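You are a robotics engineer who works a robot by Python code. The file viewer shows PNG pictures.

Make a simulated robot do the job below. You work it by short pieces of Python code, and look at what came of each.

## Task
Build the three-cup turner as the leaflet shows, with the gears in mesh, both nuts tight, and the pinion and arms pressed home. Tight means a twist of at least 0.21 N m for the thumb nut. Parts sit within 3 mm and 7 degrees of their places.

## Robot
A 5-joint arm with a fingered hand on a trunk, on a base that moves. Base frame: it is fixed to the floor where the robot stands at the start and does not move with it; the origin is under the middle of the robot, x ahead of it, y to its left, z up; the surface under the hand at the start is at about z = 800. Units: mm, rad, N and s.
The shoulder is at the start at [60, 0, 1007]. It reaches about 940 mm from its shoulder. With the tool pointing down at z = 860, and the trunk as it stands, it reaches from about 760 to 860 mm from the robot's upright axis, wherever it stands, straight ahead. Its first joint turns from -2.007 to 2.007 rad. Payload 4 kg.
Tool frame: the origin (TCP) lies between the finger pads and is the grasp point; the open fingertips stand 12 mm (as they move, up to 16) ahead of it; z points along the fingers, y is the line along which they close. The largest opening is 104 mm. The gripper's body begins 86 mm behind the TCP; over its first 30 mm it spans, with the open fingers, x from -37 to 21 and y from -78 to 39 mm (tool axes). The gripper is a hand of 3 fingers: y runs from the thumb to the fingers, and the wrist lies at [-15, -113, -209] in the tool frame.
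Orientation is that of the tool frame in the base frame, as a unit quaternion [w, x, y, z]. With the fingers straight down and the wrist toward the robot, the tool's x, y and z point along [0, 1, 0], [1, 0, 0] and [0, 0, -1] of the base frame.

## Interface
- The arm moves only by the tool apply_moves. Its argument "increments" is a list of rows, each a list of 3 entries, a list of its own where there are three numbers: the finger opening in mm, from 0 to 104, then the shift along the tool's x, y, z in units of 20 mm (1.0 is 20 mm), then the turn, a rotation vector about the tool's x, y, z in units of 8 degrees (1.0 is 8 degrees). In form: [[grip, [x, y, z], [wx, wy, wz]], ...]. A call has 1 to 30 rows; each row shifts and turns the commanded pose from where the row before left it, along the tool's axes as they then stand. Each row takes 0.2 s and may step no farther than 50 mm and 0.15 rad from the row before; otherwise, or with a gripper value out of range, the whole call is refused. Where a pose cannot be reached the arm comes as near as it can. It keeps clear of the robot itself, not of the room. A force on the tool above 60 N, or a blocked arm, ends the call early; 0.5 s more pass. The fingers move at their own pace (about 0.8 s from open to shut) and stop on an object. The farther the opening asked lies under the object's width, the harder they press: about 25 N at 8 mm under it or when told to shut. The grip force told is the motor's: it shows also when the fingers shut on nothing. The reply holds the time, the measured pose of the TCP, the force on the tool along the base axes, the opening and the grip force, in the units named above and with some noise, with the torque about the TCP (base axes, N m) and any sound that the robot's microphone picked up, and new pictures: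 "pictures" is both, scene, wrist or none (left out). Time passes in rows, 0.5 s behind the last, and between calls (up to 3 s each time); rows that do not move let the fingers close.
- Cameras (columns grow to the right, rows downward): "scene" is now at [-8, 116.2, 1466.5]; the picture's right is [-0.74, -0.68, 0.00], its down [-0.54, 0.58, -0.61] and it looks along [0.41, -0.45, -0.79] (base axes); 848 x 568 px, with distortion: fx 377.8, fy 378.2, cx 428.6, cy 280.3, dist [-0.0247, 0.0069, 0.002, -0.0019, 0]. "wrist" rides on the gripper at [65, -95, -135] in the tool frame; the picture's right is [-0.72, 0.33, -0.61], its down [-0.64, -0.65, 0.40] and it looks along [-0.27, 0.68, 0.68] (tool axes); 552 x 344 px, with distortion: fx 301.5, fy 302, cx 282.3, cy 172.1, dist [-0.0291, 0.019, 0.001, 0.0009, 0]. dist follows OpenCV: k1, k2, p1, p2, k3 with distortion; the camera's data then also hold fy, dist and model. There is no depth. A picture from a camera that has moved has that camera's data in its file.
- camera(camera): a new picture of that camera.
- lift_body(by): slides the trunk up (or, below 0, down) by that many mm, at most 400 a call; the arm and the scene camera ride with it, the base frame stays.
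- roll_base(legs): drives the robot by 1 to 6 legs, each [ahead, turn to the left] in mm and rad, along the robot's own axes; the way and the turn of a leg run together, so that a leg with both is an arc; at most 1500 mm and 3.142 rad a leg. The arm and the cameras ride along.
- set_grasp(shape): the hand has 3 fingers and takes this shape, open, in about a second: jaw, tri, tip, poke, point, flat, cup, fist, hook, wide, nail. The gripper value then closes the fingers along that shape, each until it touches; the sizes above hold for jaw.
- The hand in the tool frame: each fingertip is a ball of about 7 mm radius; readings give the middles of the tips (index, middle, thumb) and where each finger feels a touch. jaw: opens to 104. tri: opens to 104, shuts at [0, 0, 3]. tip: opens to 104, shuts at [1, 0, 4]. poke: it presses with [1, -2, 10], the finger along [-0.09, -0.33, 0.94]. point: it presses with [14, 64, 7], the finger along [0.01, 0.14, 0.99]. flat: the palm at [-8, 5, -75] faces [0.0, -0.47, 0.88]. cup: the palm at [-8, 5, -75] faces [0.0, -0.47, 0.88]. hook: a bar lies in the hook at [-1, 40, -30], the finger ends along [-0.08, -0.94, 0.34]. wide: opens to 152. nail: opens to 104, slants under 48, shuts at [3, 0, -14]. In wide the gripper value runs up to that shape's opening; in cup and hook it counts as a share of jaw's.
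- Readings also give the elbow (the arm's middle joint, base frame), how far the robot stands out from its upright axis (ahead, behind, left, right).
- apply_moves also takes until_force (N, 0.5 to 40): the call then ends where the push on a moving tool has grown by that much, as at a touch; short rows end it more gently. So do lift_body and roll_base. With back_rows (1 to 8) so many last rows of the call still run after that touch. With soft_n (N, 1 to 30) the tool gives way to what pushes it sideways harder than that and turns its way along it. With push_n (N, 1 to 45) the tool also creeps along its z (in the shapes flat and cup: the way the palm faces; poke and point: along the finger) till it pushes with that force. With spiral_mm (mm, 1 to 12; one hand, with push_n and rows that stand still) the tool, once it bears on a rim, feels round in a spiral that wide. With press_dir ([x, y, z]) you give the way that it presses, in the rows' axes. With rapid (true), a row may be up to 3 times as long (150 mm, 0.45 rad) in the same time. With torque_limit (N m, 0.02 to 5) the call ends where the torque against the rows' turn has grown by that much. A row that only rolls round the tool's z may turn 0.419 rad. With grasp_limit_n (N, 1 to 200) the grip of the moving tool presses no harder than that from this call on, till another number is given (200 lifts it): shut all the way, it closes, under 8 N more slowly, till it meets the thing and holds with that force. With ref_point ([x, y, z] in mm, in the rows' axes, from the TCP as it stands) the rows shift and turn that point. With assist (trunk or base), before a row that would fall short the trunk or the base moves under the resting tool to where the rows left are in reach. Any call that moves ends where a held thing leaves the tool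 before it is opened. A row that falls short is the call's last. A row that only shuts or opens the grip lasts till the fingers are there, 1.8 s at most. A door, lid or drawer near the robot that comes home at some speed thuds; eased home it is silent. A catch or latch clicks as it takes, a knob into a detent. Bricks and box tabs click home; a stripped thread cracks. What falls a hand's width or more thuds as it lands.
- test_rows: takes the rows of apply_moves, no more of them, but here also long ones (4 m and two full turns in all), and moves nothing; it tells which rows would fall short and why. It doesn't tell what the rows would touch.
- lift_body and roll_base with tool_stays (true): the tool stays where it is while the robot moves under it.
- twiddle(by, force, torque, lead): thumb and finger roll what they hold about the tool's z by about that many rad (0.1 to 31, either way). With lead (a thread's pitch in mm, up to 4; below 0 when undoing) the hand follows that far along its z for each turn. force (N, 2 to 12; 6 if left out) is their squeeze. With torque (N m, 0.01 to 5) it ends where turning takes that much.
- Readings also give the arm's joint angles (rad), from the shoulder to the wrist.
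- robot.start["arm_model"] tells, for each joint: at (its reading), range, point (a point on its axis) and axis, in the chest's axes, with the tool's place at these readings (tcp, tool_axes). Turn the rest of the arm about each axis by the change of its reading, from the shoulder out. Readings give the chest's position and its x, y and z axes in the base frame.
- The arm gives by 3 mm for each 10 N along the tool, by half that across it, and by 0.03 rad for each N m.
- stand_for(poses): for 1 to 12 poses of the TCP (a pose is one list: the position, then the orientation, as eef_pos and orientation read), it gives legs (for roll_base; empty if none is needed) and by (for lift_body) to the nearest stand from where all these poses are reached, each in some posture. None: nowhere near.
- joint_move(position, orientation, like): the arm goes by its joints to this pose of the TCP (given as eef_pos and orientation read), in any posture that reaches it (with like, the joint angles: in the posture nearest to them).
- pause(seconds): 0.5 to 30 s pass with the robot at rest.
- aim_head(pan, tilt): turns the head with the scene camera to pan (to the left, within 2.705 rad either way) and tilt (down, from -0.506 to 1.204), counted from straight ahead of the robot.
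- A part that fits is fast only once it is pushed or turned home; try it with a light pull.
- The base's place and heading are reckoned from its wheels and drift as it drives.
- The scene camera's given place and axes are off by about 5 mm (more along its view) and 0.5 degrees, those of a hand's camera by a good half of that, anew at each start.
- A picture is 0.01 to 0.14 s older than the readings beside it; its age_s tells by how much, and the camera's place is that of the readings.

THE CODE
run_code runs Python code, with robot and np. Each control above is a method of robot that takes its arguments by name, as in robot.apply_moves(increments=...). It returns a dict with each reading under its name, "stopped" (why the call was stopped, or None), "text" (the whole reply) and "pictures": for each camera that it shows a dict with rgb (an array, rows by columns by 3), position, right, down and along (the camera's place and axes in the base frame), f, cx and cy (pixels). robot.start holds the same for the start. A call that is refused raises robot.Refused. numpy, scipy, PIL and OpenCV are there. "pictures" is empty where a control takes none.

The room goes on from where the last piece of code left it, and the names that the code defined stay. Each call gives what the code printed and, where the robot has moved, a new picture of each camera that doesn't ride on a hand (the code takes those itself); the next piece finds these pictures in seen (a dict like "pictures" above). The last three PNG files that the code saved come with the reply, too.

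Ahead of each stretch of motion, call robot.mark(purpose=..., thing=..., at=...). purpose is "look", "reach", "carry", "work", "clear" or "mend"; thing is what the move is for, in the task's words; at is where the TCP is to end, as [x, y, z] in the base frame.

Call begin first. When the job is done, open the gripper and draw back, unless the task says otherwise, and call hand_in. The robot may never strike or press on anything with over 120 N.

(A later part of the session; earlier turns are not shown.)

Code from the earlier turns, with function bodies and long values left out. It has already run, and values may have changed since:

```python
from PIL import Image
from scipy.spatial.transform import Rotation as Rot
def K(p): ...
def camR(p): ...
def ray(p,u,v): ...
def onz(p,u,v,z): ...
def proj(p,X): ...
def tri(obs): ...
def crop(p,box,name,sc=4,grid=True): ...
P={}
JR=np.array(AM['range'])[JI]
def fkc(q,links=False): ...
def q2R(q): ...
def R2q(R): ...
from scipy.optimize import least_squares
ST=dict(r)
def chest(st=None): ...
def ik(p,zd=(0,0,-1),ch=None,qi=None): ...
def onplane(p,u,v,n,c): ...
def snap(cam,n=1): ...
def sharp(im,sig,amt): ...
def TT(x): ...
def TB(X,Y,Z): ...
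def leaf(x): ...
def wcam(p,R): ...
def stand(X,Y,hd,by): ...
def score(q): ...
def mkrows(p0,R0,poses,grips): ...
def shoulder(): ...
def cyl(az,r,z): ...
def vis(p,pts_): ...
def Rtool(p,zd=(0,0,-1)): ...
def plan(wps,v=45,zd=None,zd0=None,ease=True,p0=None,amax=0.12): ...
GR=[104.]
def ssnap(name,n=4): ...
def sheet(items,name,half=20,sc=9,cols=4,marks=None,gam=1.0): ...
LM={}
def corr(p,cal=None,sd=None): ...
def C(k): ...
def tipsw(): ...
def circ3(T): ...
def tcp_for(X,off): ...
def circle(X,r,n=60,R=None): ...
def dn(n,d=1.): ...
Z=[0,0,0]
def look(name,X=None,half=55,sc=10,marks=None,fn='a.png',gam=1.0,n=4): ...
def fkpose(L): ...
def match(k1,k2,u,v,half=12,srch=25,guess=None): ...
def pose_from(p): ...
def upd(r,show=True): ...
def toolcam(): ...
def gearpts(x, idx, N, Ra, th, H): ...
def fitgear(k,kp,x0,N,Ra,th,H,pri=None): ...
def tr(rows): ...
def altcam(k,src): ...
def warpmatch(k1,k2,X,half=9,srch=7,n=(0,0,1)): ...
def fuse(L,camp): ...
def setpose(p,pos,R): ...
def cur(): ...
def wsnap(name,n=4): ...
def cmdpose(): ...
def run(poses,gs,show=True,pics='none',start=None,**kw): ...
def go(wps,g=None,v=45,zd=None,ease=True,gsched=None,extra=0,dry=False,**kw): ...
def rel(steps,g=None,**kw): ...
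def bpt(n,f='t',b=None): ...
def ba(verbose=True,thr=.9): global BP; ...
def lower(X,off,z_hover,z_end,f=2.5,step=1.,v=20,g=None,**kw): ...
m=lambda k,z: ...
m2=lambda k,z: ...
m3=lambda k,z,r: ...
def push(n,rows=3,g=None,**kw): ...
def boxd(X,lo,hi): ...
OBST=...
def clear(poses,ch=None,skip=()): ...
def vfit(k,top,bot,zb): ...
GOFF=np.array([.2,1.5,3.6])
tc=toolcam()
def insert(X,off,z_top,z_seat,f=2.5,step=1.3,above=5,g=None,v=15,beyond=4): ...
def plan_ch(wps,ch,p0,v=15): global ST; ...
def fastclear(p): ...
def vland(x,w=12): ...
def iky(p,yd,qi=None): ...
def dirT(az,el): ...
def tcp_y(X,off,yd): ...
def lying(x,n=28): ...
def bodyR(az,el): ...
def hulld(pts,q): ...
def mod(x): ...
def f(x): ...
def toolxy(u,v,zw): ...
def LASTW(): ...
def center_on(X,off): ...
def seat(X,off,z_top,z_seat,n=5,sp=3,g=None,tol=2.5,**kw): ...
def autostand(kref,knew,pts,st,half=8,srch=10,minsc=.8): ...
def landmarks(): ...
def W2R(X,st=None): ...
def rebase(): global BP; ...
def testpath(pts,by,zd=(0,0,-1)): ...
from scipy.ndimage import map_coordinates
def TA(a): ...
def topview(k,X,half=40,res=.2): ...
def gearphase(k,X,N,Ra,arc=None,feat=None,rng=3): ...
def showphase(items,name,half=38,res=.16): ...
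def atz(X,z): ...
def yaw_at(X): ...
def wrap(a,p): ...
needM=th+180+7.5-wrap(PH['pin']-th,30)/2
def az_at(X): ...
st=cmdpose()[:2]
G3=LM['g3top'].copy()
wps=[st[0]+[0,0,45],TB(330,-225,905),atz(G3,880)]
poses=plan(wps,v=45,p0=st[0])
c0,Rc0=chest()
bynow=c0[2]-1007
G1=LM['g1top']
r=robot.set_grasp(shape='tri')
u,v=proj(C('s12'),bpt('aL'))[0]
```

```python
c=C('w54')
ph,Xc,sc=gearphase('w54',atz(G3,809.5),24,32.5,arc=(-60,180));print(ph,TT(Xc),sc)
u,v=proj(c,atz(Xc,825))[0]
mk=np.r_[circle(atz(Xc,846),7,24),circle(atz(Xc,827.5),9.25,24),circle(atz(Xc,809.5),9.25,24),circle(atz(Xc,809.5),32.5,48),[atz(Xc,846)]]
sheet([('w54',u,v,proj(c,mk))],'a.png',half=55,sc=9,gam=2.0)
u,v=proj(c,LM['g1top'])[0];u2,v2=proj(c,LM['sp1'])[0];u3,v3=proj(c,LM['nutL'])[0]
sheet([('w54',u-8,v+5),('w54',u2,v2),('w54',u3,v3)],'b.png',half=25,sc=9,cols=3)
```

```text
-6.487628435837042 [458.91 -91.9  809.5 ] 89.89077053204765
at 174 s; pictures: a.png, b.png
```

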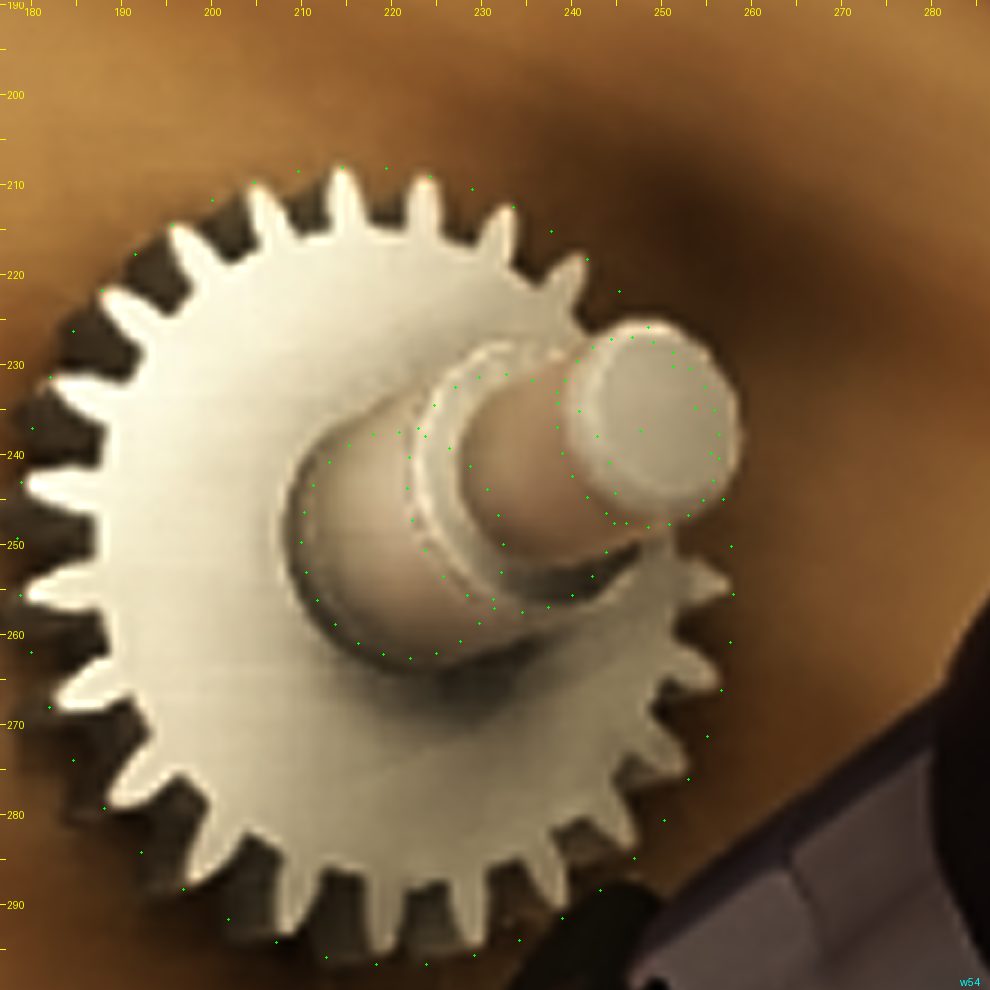

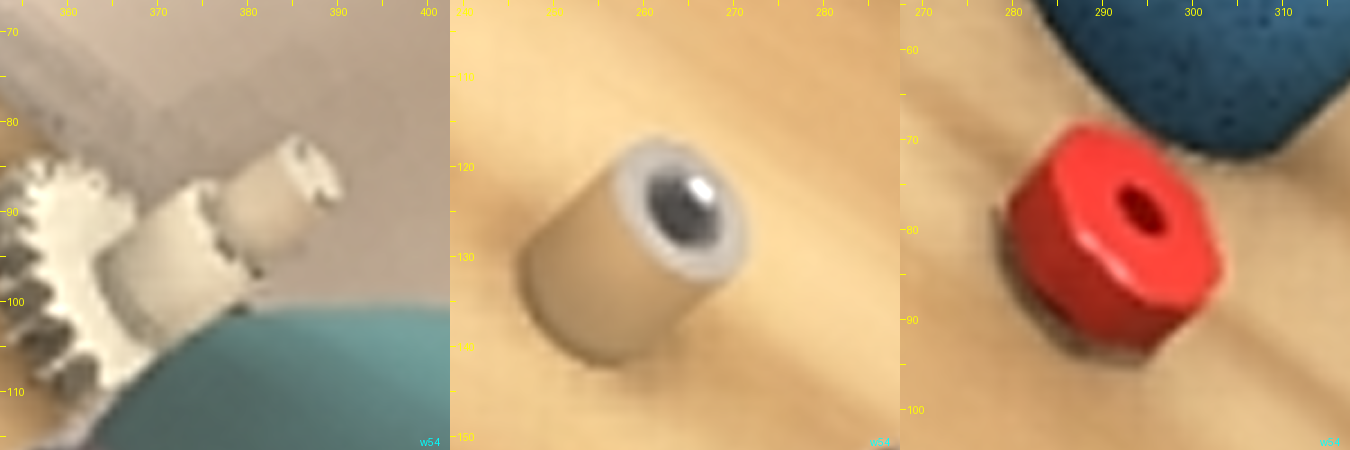

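```python
print(TT(onz(c,249.3,235.8,846)),TT(onz(c,249.3,235.8,847.7)))
G3=TB(458,-91.7,821.7)
t_=tcp_for(G3,GOFF);print(TT(t_))
robot.mark(purpose='reach',thing='cup gear',at=t_.tolist())
r=go([t_+[0,0,25],t_],v=14,gsched=lambda i,n,p:max(44,90-14*(i+1)),extra=1)
wsnap('w55');c=C('w55');u,v=proj(c,G3)[0]
mk=np.r_[circle(atz(G3,847),7,24),circle(atz(G3,828),10,24),circle(atz(G3,809.5),10,24),circle(atz(G3,809.5),32,48),[atz(G3,847)],tipsw()]
sheet([('w55',u,v,proj(c,mk))],'a.png',half=70,sc=7,gam=1.5)
print([TT(t) for t in tipsw()])
```

```text
[460.41 -92.89 846.  ] [459.63 -91.94 847.7 ]
[456.51 -91.41 825.3 ]
clock: 175.8 | eef_pos: [413.1, -212.8, 823.7] | contact_force: [0.0, 0.0, -0.2] | ft_torque: [-0.01, 0.0, -0.03] | opening: 43.0 | gripper_force: 0.1 | fingertips: [[9.6, 28.7, 3.8], [-8.8, 29.3, 4.2], [-0.1, -30.1, 3.1]] | joint angles: [-0.716, 1.4, 0.0, 1.85, 0.0, -0.752, -0.002] | joints allow a turn about the tool's z of: [0.0, 0.0]
  at [456.21 -91.93 825.15] moved [  2.21  -1.98 -52.53] vs cmd [-0.3  -0.51 -0.15] rot err [ 0.11 -0.06 -0.04] 
[array([486.46, -91.91, 821.29]), array([ 481.2 , -109.56,  820.91]), array([427.62, -82.49, 822.11])]
at 176 s; pictures: scene, a.png
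```

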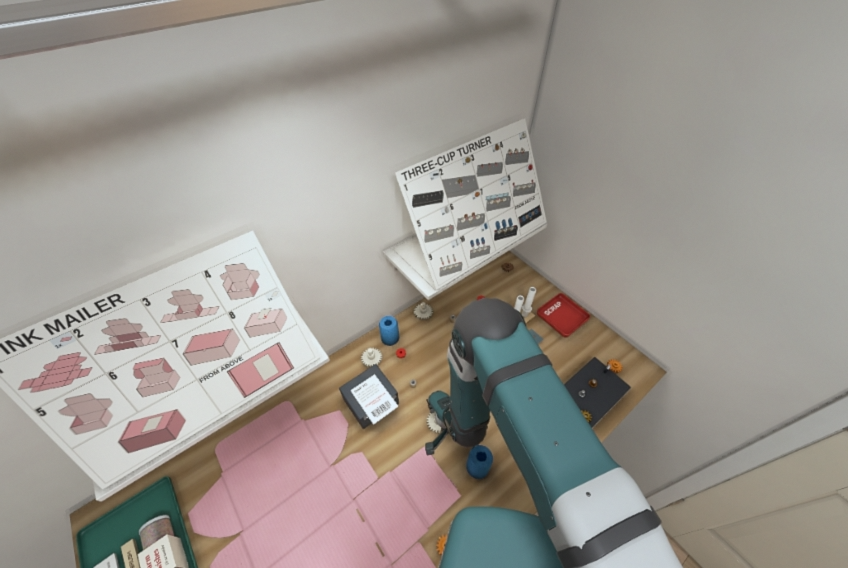

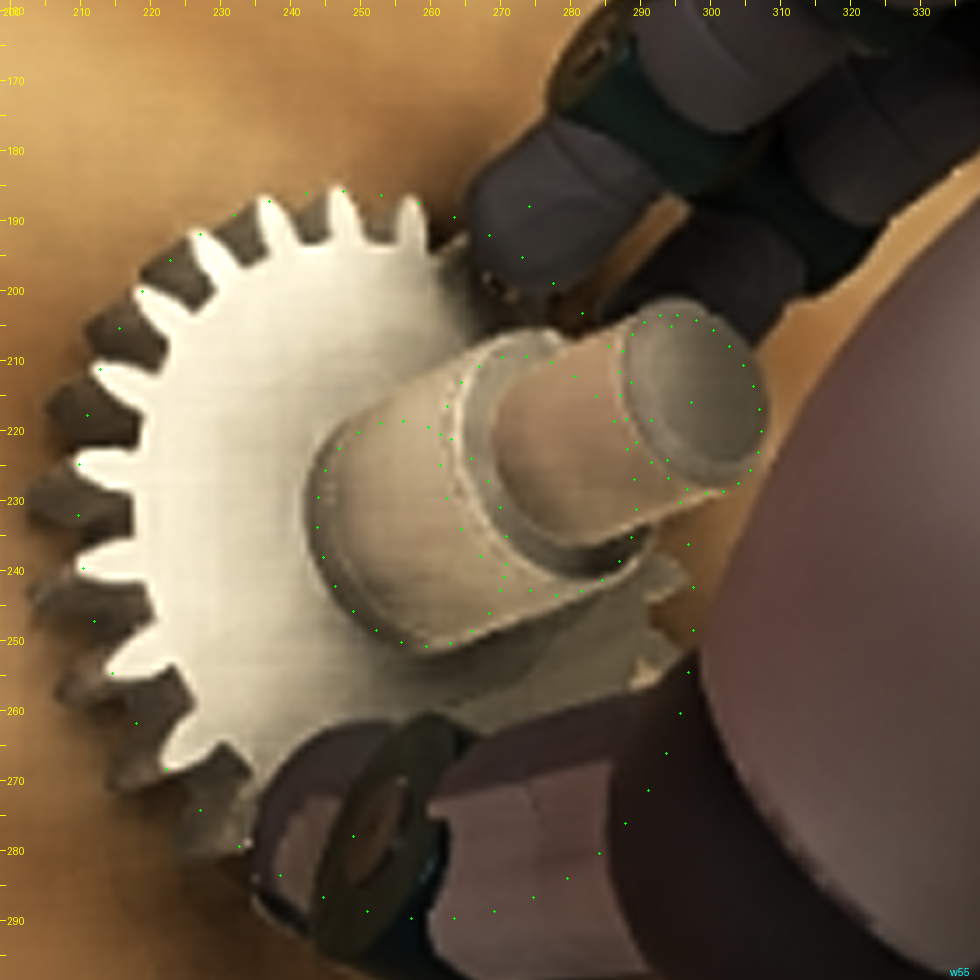

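```python
X_,rs=tri([(C('w54'),249.3,235.8),(C('w55'),298,214.3)]);print(TT(X_),rs)
r=rel([Z],g=0,grasp_limit_n=10);print(ST['touch'])
wsnap('w56')
robot.mark(purpose='carry',thing='cup gear',at=atz(bpt('aL'),875).tolist())
r=rel([[0,0,5],[0,0,12],[0,0,20],[0,0,20],[0,0,8],Z]);print(ST['touch'])
wsnap('w57')
sheet([('w56',265,230),('w57',265,230)],'a.png',half=70,sc=5,gam=1.3)
```

```text
[460.81 -93.74 844.72] [array([0.12, 0.31]), array([-0.16, -0.37])]
clock: 177.3 | eef_pos: [413.9, -212.4, 824.0] | contact_force: [0.2, -0.6, 0.1] | ft_torque: [-0.02, 0.01, 0.03] | opening: 14.9 | gripper_force: 5.6 | fingertips: [[10.0, 12.1, 4.0], [-9.5, 10.3, 3.7], [-0.5, -21.7, 2.5]] | touch: [-, [-4.9, 4.9, 4.1], [-0.4, -15.0, 2.9]] | joint angles: [-0.717, 1.4, 0.0, 1.854, 0.0, -0.754, 0.0] | joints allow a turn about the tool's z of: [0.0, 0.0]
  at [455.45 -91.26 824.81] moved [-0.76  0.67 -0.35] vs cmd [-0.64  0.31 -0.46] rot err [ 0.16 -0.   -0.04] 
[None, [-4.9, 4.9, 4.1], [-0.4, -15.0, 2.9]]
clock: 179.0 | eef_pos: [413.5, -214.2, 890.0] | contact_force: [0.5, 0.3, -0.5] | ft_torque: [0.01, -0.02, 0.02] | opening: 13.2 | gripper_force: 9.9 | fingertips: [[9.2, 10.6, 4.4], [-9.0, 10.0, 2.9], [-0.5, -19.3, 2.8]] | touch: [[6.3, 7.2, 3.6], [-4.4, 5.9, 3.0], [-0.2, -12.5, 3.8]] | joint angles: [-0.714, 1.208, 0.0, 2.011, 0.0, -0.719, -0.003] | joints allow a turn about the tool's z of: [0.0, 0.0]
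  at [456.93 -93.11 889.82] moved [ 1.49 -1.85 65.02] vs cmd [ 0.74 -1.61 -0.58] rot err [ 0.19 -0.08 -0.  ] 
[[6.3, 7.2, 3.6], [-4.4, 5.9, 3.0], [-0.2, -12.5, 3.8]]
at 179 s; pictures: scene, a.png
```

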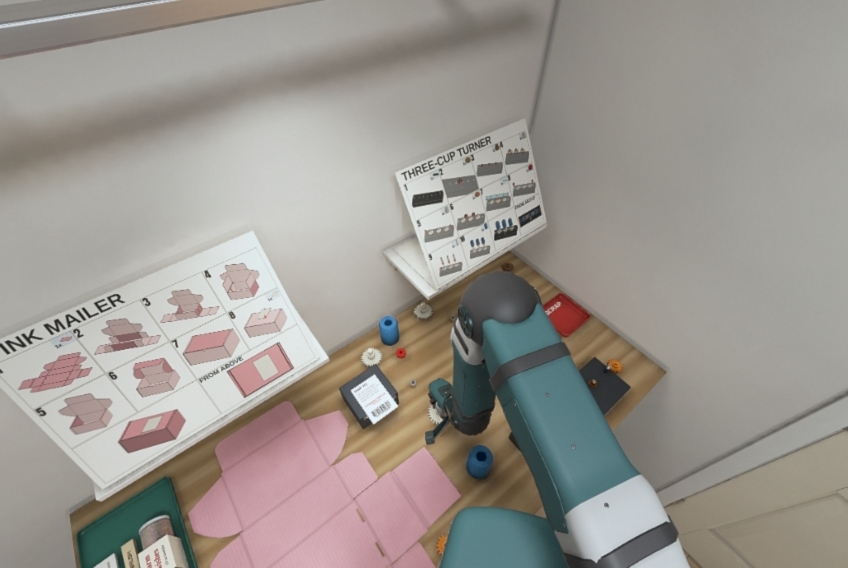

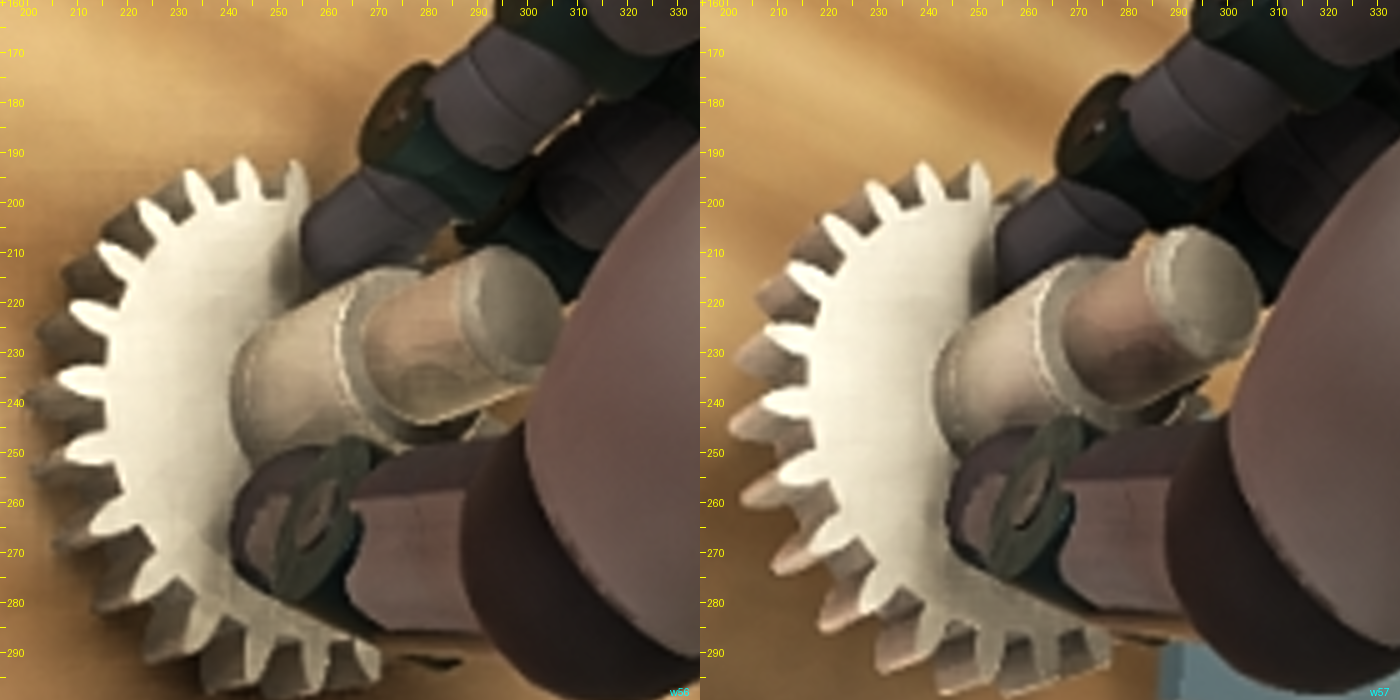

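```python
def toothtips(k,guess,cen,w=2.2):
    """refine tooth tips: centre of the bright tooth 2 px inside the tip, and the tip along the ray"""
    im=P[k]['f32'].mean(2);out=[]
    for g in guess:
        g=np.array(g,float);d=g-cen;d/=np.linalg.norm(d);t=np.array([-d[1],d[0]])
        for it in range(3):
            s=np.arange(-3.5,3.6,.25);pr=sum(map_coordinates(im,[(g-d*b)[1]+s*t[1],(g-d*b)[0]+s*t[0]],order=1) for b in (1.5,2.5))
            wv=np.clip(pr-(pr.max()+pr.min())/2,0,None);g=g+t*(wv@s)/wv.sum()
            s=np.arange(-3,3.1,.25);pr=map_coordinates(im,[g[1]+s*d[1],g[0]+s*d[0]],order=1);gr=np.clip(-np.gradient(pr),0,None)**2;g=g+d*(gr@s)/gr.sum()
        out.append(g)
    return np.array(out)
def gearpose(cam,tips,top,x0,R=32.,h=36.5,N=24,sgn=1,prior=None):
    """pose of a gear: x=[centre of top face(3), rotvec(3)], axis = Rot*z (up); tips in running order"""
    def pts(x):
        Rm=Rot.from_rotvec(x[3:6]).as_matrix();a=sgn*np.arange(len(tips))*2*np.pi/N
        return x[:3]+np.r_[np.c_[R*np.cos(a),R*np.sin(a),0*a],[[0,0,h]]]@Rm.T
    def f(x):
        e=(proj(cam,pts(x))-np.r_[tips,[top]])/.35;e[-1]*=2
        return np.r_[e.ravel(),prior(x) if prior else []]
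    o=least_squares(f,x0);return o.x,Rot.from_rotvec(o.x[3:6]).as_matrix(),np.sqrt(np.mean(o.fun**2))*.35
g57=[(250.3,192.5),(239.5,192.5),(228.5,196),(219.5,202.7),(212.5,212.5),(207.8,225.5),(207,239.8),(210,255.5),(217,269.8),(227,281.3)]
g55=[(257,186.7),(246.5,185.3),(236,186.7),(226.3,191.8),(218,200),(211.7,211.3),(209,224.8),(209.5,239.8),(214,254.8),(222,268.3)]
t57=toothtips('w57',g57,np.array([256,238.]));t55=toothtips('w55',g55,np.array([257,232.]))
sheet([('w57',255,235,t57),('w55',255,235,t55)],'a.png',half=60,sc=6,gam=1.3)
sheet([('w57',295,218),('w55',297,214)],'b.png',half=20,sc=14,gam=1.0)
```

```text
at 179 s; pictures: a.png, b.png
```

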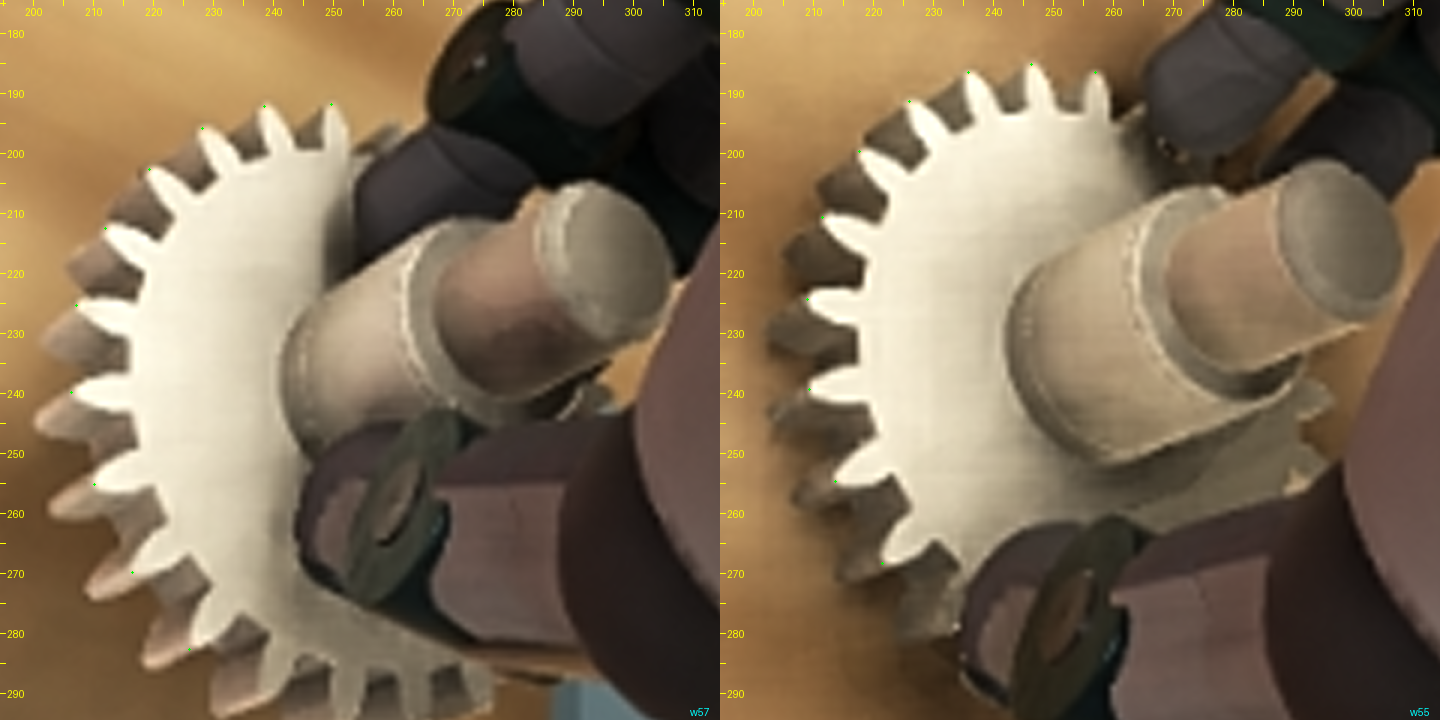

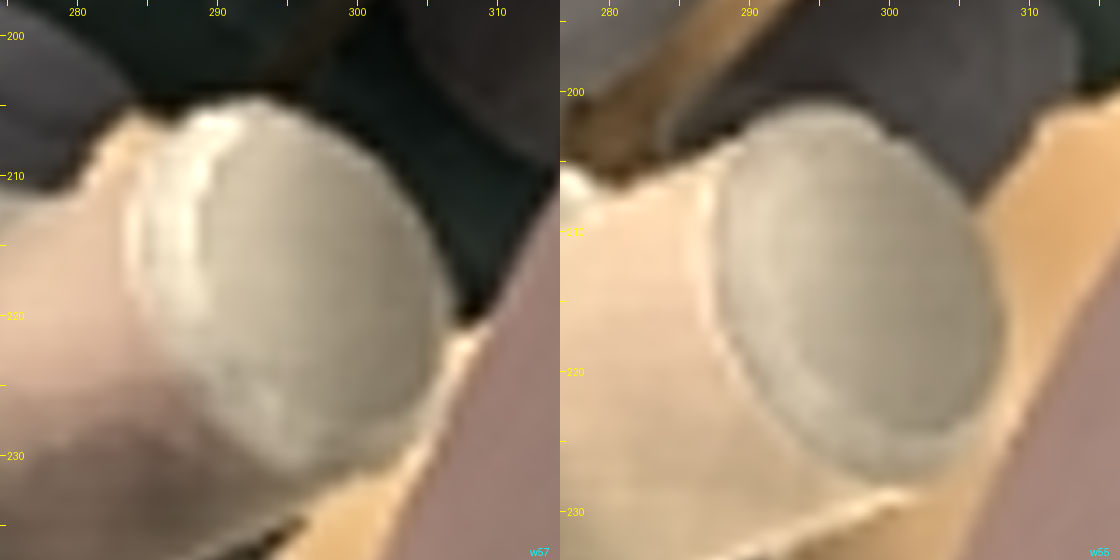

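```python
def gear_in_tool(tips,top,R=32.,h=37.,z0=15.5):
    best=None
    for a in np.arange(0,6.28,.8):
        x0=np.r_[0,0,z0,(Rot.from_rotvec([np.pi,0,0])*Rot.from_rotvec([0,0,a])).as_rotvec()]
        x,Rm,e=gearpose(tc,tips,top,x0,R=R,h=h)
        if best is None or e<best[2]: best=(x,Rm,e)
    return best
for h in (36,37,38):
  for R_ in (32,32.5):
    a=gear_in_tool(t55,(297.6,214.7),R_,h);b=gear_in_tool(t57,(295.1,218),R_,h)
    print(h,R_,'w55',a[0][:3],np.degrees(a[1][:2,2]),round(a[2],2),'| w57',b[0][:3],np.degrees(b[1][:2,2]),round(b[2],2))
p55,R55=P['w55']['tcp'],P['w55']['Rt'];print('true up in tool',np.degrees((R55.T@[0,0,1])[:2]),'face z in tool',p55[2]-809.7)
print(circ3(np.array(ST['fingertips'])))
```

```text
36 32 w55 [ 2.48 -0.85 11.95] [-0.37  2.07] 0.29 | w57 [ 0.89 -4.51 11.93] [3.1  3.56] 0.32
36 32.5 w55 [ 1.74  0.01 13.35] [-0.42  2.61] 0.36 | w57 [ 0.12 -3.64 13.4 ] [3.05 4.12] 0.38
37 32 w55 [ 2.09  0.2  13.45] [-0.24  1.11] 0.17 | w57 [ 0.52 -3.58 13.29] [3.23 2.55] 0.23
37 32.5 w55 [ 1.34  1.08 14.91] [-0.32  1.66] 0.23 | w57 [-0.26 -2.69 14.83] [3.15 3.13] 0.27
38 32 w55 [ 1.71  1.19 14.85] [-0.06  0.15] 0.12 | w57 [ 0.17 -2.72 14.54] [3.42 1.54] 0.22
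38 32.5 w55 [ 0.96  2.11 16.36] [-0.17  0.71] 0.14 | w57 [-0.62 -1.79 16.14] [3.31 2.13] 0.22
true up in tool [-0.06 -0.11] face z in tool 15.454482433784051
(array([ 0.54, -3.11]), np.float64(16.218814993123935))
at 179 s; pictures: none, as the robot has not moved
```

```python
def ika(p,ax,up=(0,0,1),ch=None,qi=None):
    c,Rc=ch or chest();pc=Rc.T@(np.array(p,float)-c);uc=Rc.T@np.array(up,float);ax=np.array(ax,float)/np.linalg.norm(ax)
    if qi is None: qi=ik(p,ch=ch)[0]
    def f(q):
        a,R=fkc(q);return np.r_[a-pc,300*(R@ax-uc)]
    o=least_squares(f,np.clip(qi,JR[:,0]+1e-3,JR[:,1]-1e-3),bounds=(JR[:,0],JR[:,1]));return o.x,Rc@fkc(o.x)[1],np.linalg.norm(o.fun)
def pose_for(X,off,ax,ch=None):
    """tool pose that puts the held point off at X with the held axis ax (tool frame) straight up"""
    p=np.array(X,float)
    for i in range(3): q,R,e=ika(p,ax,ch=ch);p=np.array(X)-R@np.array(off,float)
    assert e<1,e
    return p,R
def phase_of(R,Rm,N=24):
    d=TT(R@Rm[:,0]);return wrap(np.degrees(np.arctan2(d[1],d[0])),360/N)
x,Rm,e=gear_in_tool(t57,(295.1,218),32.1,38);AX=Rm[:,2];OFF=x[:3]-10*AX;print(OFF,AX,e)
x5,Rm5,_=gear_in_tool(t55,(297.6,214.7),32.1,38);print('phase on table',phase_of(P['w55']['Rt'],Rm5))
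for n in ('aL','aM','aR'):
    p,R=pose_for(bpt(n,865),OFF,AX);print(n,TT(p),phase_of(R,Rm),ik(p,R[:,2])[0],'tool-down',phase_of(Rtool(p),Rm))
print(wrap(needM,15))
```

```text
[-0.58 -2.82 24.84] [ 0.06  0.03 -1.  ] 0.219848106210465
phase on table -6.2251842669174735
aL [ 253.83 -285.7   889.91] 3.5850649996118165 [-0.04  1.24  2.17 -0.94  0.09] tool-down -6.706443952664468
aM [ 250.81 -385.96  889.91] -3.199984919676602 [ 0.08  1.23  1.94 -0.7   0.09] tool-down 1.4260739622754173
aR [ 247.87 -486.19  889.91] 7.107458898421001 [ 0.16  1.28  1.65 -0.46  0.09] tool-down -3.327592303991885
0.706759376949833
at 179 s; pictures: none, as the robot has not moved
```

```python
AXu=np.array([AX[0]*.38,AX[1],AX[2]]);p,R=pose_for(bpt('aM',867),OFF,AXu);print(phase_of(R,Rm),np.degrees(np.arccos((R@AX)[2])))
robot.mark(purpose='carry',thing='cup gear',at=pose_for(bpt('aM',848),OFF,AXu)[0].tolist())
st=cmdpose()[:2];wps=[TB(385,-262,908),p+TB(14,8,8),p];poses=plan(wps,v=40,zd=R[:,2],p0=st[0]);print(clear(poses))
r=go(wps,v=40,zd=R[:,2],extra=1);print(ST['touch'])
wsnap('w58');c=C('w58')
mk=np.array([bpt(n) for n in ('aL','iL','aM','iR','aR','sL','sR','m')]);print(proj(c,mk).round())
im=Image.fromarray(P['w58']['rgb']).resize((1104,688),Image.LANCZOS);from PIL import ImageDraw;d=ImageDraw.Draw(im)
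for u,v in proj(c,mk): d.ellipse([2*u-1.5,2*v-1.5,2*u+2.5,2*v+2.5],fill=(0,255,0))
im.save('a.png')
```

```text
-0.23350088953615256 2.1066493410323974
{'base': (20, 0, [252.0, -386.0, 892.0])}
clock: 181.9 | eef_pos: [136.7, -439.4, 892.6] | contact_force: [0.1, 0.0, -0.4] | ft_torque: [-0.04, -0.01, -0.01] | opening: 12.1 | gripper_force: 10.3 | fingertips: [[9.2, 10.6, 4.4], [-8.8, 10.8, 3.7], [-0.5, -19.3, 2.8]] | touch: [[6.9, 7.0, 3.5], [-6.2, 6.0, 4.0], [-1.6, -12.2, 2.9]] | joint angles: [0.068, 1.211, 0.0, 1.948, 0.0, -0.688, 0.037] | joints allow a turn about the tool's z of: [0.0, 0.0]
  at [ 251.71 -385.6   893.51] moved [-205.22 -292.49    3.68] vs cmd [-0.04 -0.02  1.58] rot err [ 0.26  0.03 -0.1 ] 
[[6.9, 7.0, 3.5], [-6.2, 6.0, 4.0], [-1.6, -12.2, 2.9]]
[[  65.  368.]
 [ 175.  294.]
 [ 240.  249.]
 [ 289.  217.]
 [ 320.  195.]
 [-424.  733.]
 [ 368.  165.]
 [ 280.  311.]]
at 182 s; pictures: scene, a.png
```

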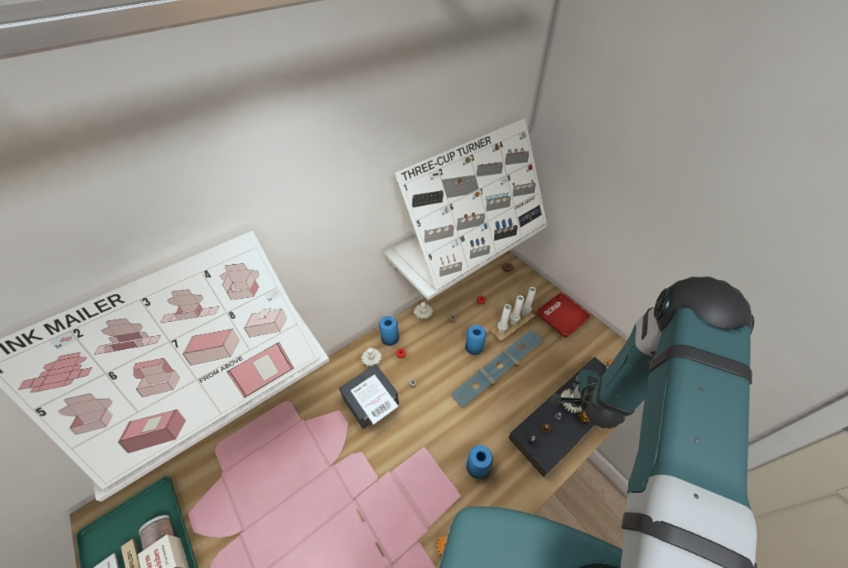

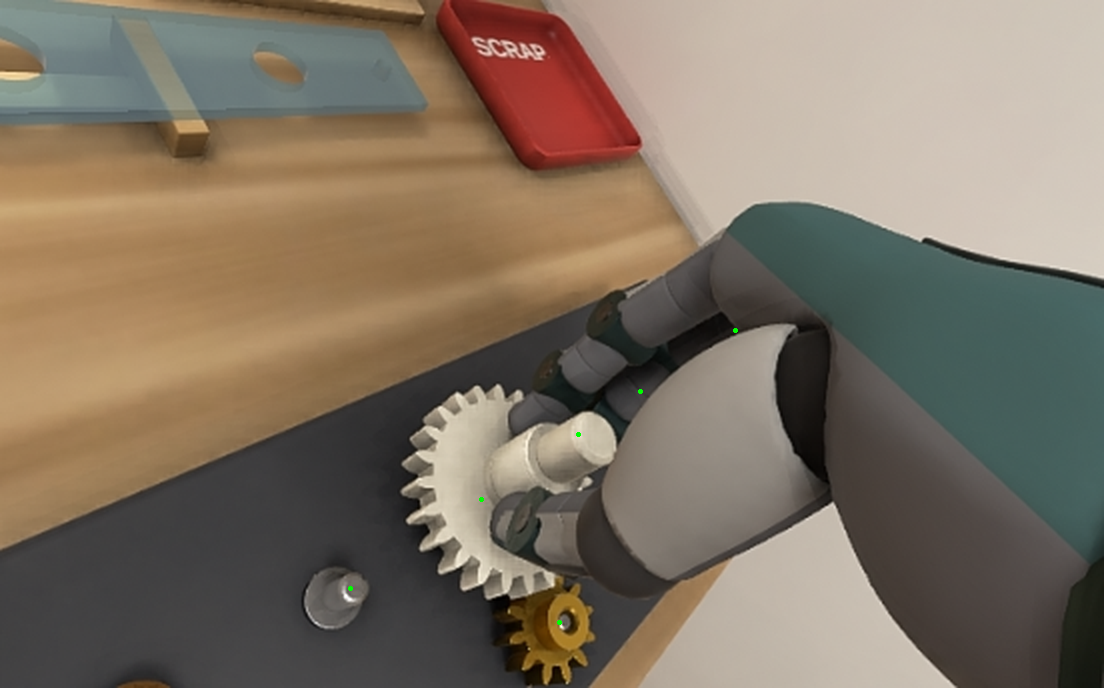

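```python
t58=toothtips('w58',t57,np.array([256,238.]));print((t58-t57).round(1).T)
sheet([('w58',175,297,proj(c,[bpt('iL')])),('w58',280,311,proj(c,np.r_[circle(bpt('m',864.8),6.5,12),[bpt('m',864.8)]])),('w58',295,218,[[295.1,218]])],'a.png',half=22,sc=10,cols=3)
print(gearphase('w58',bpt('m',856.5),12,17.5,arc=(90,330),feat=lambda im:im[...,0]-im[...,2],rng=3)[0],TT(gearphase('w58',bpt('m',856.5),12,17.5,arc=(90,330),feat=lambda im:im[...,0]-im[...,2],rng=3)[1]),TT(bpt('m')))
p,R=cur();print(TT(p+R@OFF),TT(bpt('aM')),phase_of(R,Rm))
```

```text
[[-1.7 -2.1 -1.4 -0.8 -0.7 -0.1 -2.5 -1.1 -0.2 -2.3]
 [-0.3  0.5  0.5  0.1  0.1  0.4  1.5  1.1  0.9  2.5]]
8.393448139169898 [ 204.85 -383.87  856.5 ] [ 205.35 -382.43  861.82]
[ 250.77 -383.6   868.59] [ 250.86 -383.68  858.48] -0.12181109971650983
at 182 s; pictures: a.png
```

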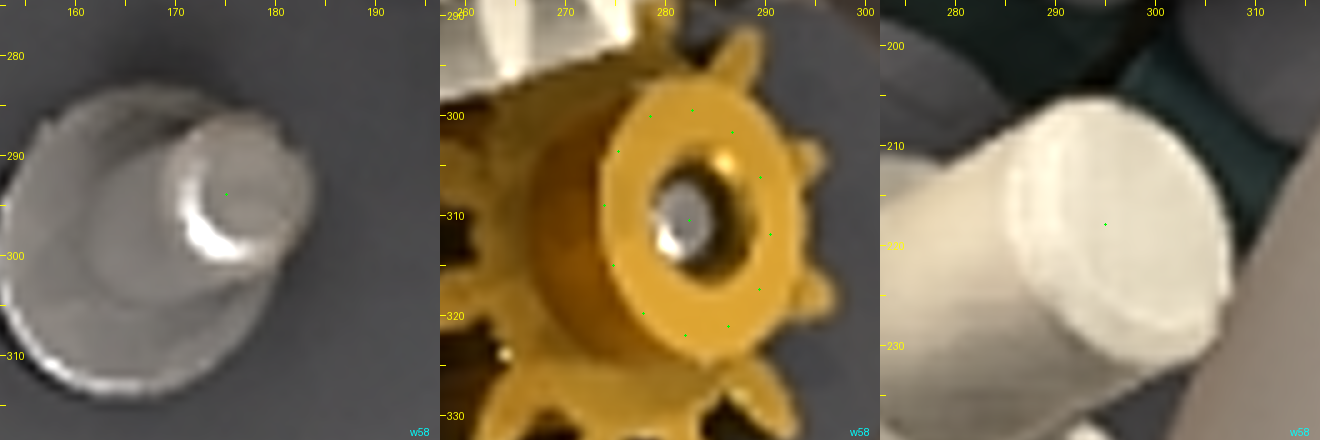

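```python
robot.mark(purpose='work',thing='cup gear',at=pose_for(bpt('aM',848),OFF,AXu)[0].tolist())
r=rel([[0,0,-3],[0,0,-2.5]]+dn(12,1.4),until_force=2.5);p,R=cur();print('bottom',TT(p+R@OFF),ST['touch'])
look('w59',X=p+R@OFF,half=80,sc=6)
```

```text
clock: 184.8 | eef_pos: [137.5, -440.6, 876.3] | contact_force: [-0.8, 1.3, -1.1] | ft_torque: [0.02, 0.06, 0.0] | opening: 11.2 | gripper_force: 10.2 | fingertips: [[8.6, 9.8, 3.6], [-8.9, 8.6, 4.0], [-0.2, -18.9, 2.9]] | touch: [[6.9, 6.9, 4.2], [-4.8, 5.1, 4.2], [0.7, -13.9, 2.7]] | joint angles: [0.068, 1.265, 0.0, 1.908, 0.0, -0.709, 0.037] | joints allow a turn about the tool's z of: [0.0, 0.0] | stopped in row 12: the force on the tool changed by as much as was asked; the commanded pose now lies on the row's line, as far along as the tool got
  at [ 252.39 -386.05  876.26] moved [  0.67  -0.45 -17.25] vs cmd [ 0.46 -0.49  6.79] rot err [-0.17  0.02 -0.05] STOP
bottom [ 251.52 -384.22  851.33] [[6.9, 6.9, 4.2], [-4.8, 5.1, 4.2], [0.7, -13.9, 2.7]]
at 185 s; pictures: scene, a.png
```

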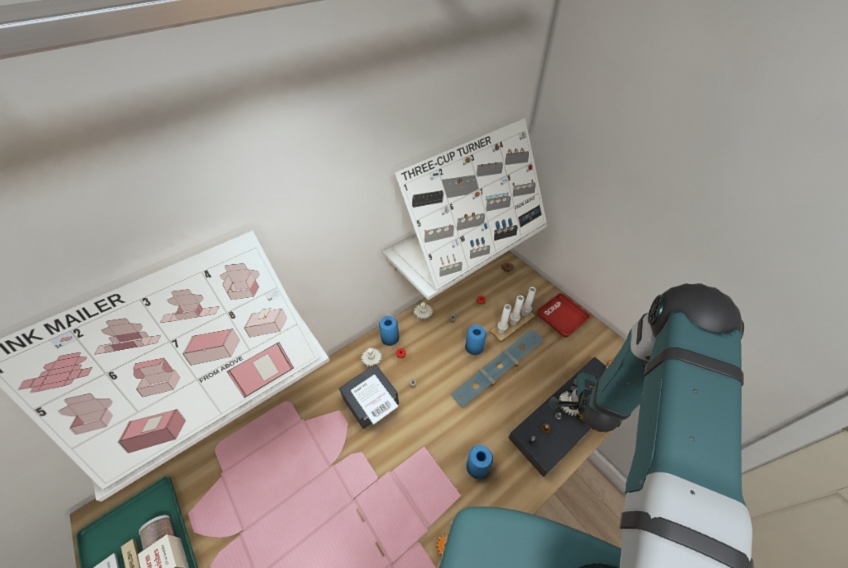

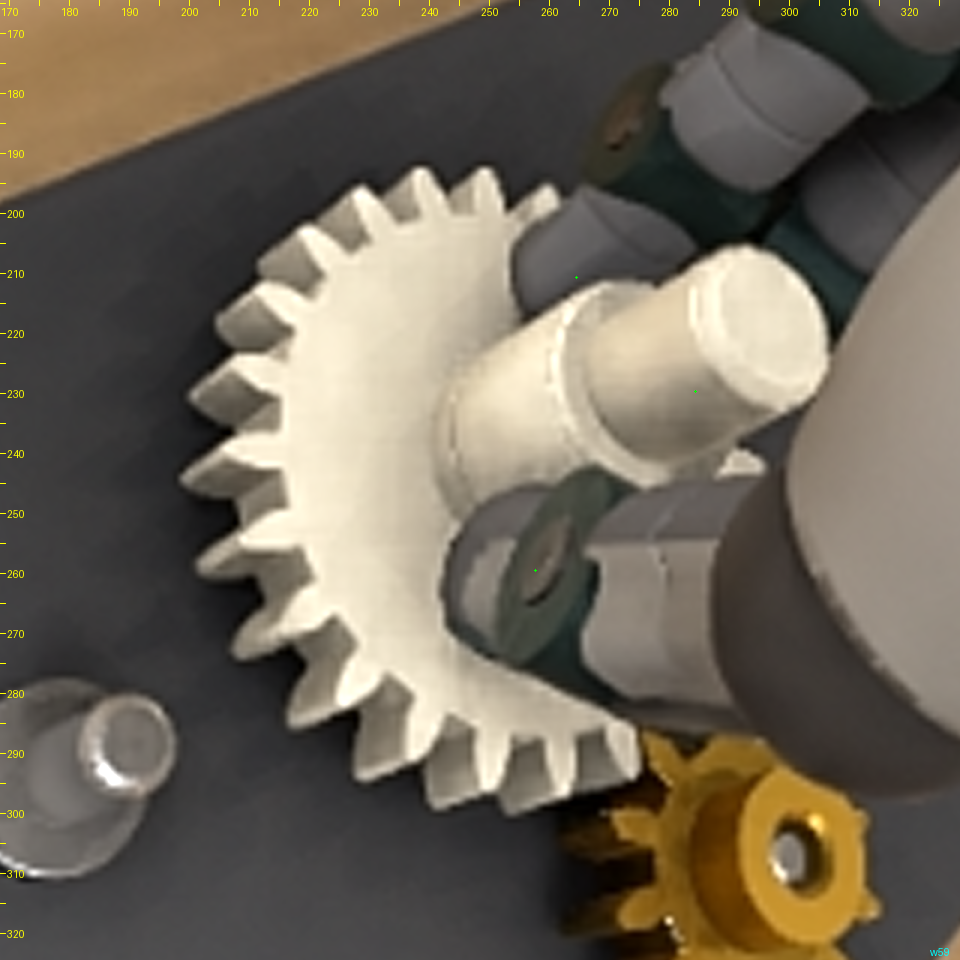

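```python
r=push(5,rows=4);p,R=cur();print('bottom',TT(p+R@OFF),ST['touch'],ST.get('mean force'))
look('w60',X=p+R@OFF,half=80,sc=6)
```

```text
clock: 185.8 | eef_pos: [137.2, -441.5, 874.0] | contact_force: [-2.1, 1.8, 3.8] | mean force: [-1.78, 1.41, 2.09] | ft_torque: [0.05, 0.0, 0.0] | opening: 11.4 | gripper_force: 10.2 | fingertips: [[8.6, 9.8, 3.6], [-8.9, 8.6, 4.0], [-0.2, -18.9, 2.9]] | touch: [[7.3, 6.2, 3.5], [-4.9, 4.7, 3.5], [0.3, -13.9, 2.8]] | joint angles: [0.068, 1.272, 0.0, 1.902, 0.0, -0.71, 0.037] | joints allow a turn about the tool's z of: [0.0, 0.0]
  at [ 252.62 -386.05  873.84] moved [ 0.23 -0.   -2.41]
bottom [ 251.76 -384.22  848.91] [[7.3, 6.2, 3.5], [-4.9, 4.7, 3.5], [0.3, -13.9, 2.8]] [-1.78, 1.41, 2.09]
at 186 s; pictures: scene, a.png
```

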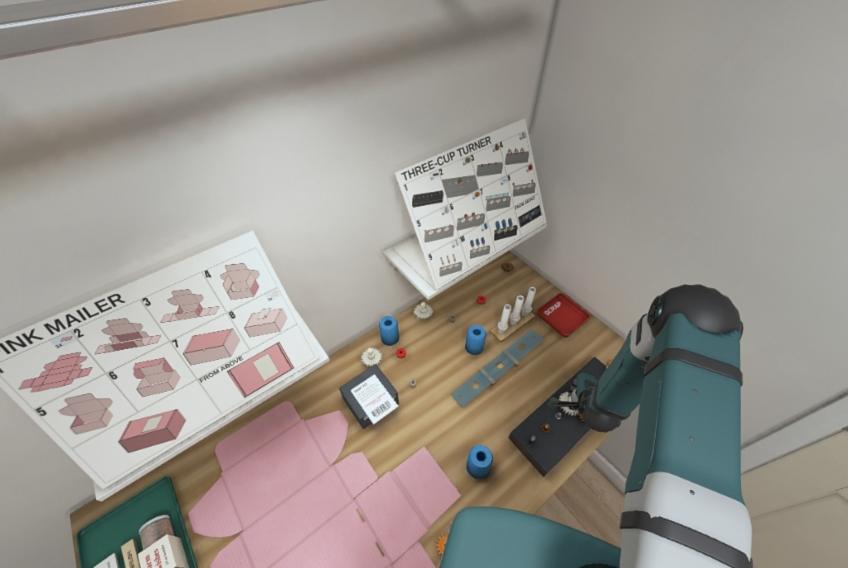

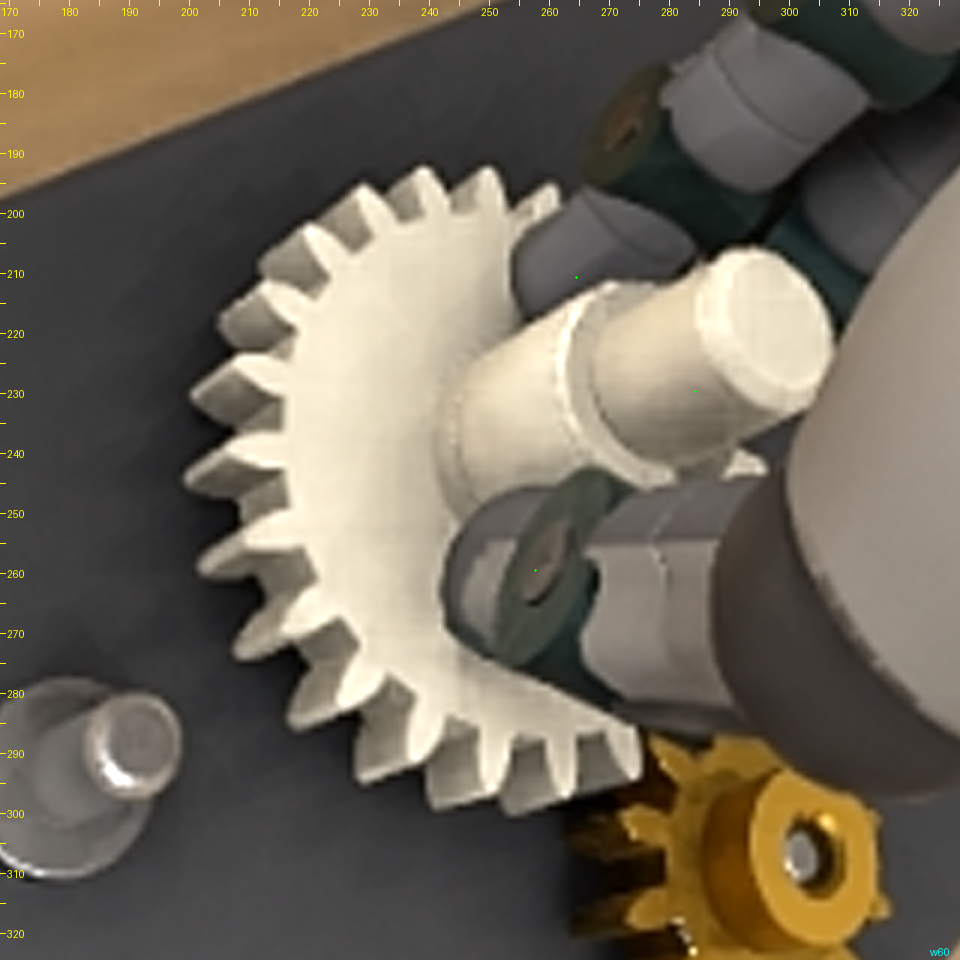

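```python
p,R=cur();robot.mark(purpose='clear',thing='cup gear',at=(p+[0,0,50]).tolist())
r=rel([Z,[0,0,8],[0,0,20],[0,0,20]],g=40)
wsnap('w61');c=C('w61');u,v=proj(c,bpt('aM',860))[0]
mk=np.r_[circle(bpt('aM',858),32.1,48),circle(bpt('aM',895),7,16)]
sheet([('w61',u,v+10,proj(c,mk))],'a.png',half=70,sc=7,gam=1.3)
OBST['gM']=([240,-395,800],[262,-373,897])
G2=LM['g2top'].copy();st=cmdpose()[:2]
wps=[TB(450,-290,935),atz(G2,885)];poses=plan(wps,v=48,p0=st[0]);print(len(poses),clear(poses),clear([(atz(G2,825),Rtool(atz(G2,885)))],ch=(chest()[0]-[0,0,174],chest()[1])))
for uv in [(281,170),(315,140)]: print(onplane(tc,*uv,np.array([1.,0,0]),16))
```

```text
clock: 187.9 | eef_pos: [138.0, -442.0, 921.0] | contact_force: [0.6, -0.4, -0.9] | ft_torque: [-0.01, -0.03, -0.01] | opening: 40.7 | gripper_force: 0.2 | fingertips: [[8.5, 27.0, 3.9], [-8.9, 27.1, 3.8], [-0.1, -28.7, 2.7]] | joint angles: [0.066, 1.133, 0.0, 2.0, 0.0, -0.67, 0.038] | joints allow a turn about the tool's z of: [0.0, 0.0]
  at [ 254.09 -387.91  920.89] moved [ 1.47 -1.86 47.05] vs cmd [ 1.3  -1.43  1.23] rot err [-0.2   0.01 -0.01] 
15 {'gM': (22, 0, [274.0, -379.0, 923.0]), 'shelfR': (38, 5, [611.0, -172.0, 919.0]), 'foam2': (29, 0, [708.0, -85.0, 894.0]), 'wallB': (22, 3, [734.0, -62.0, 885.0]), 'box': (35, 2, [734.0, -62.0, 885.0])} {'wallB': (22, 3, [734.0, -62.0, 825.0]), 'foam2': (29, 3, [734.0, -62.0, 825.0]), 'box': (3, 4, [734.0, -62.0, 825.0])}
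[16.   32.03 -9.07]
[ 16.    41.81 -35.79]
at 188 s; pictures: scene, a.png
```

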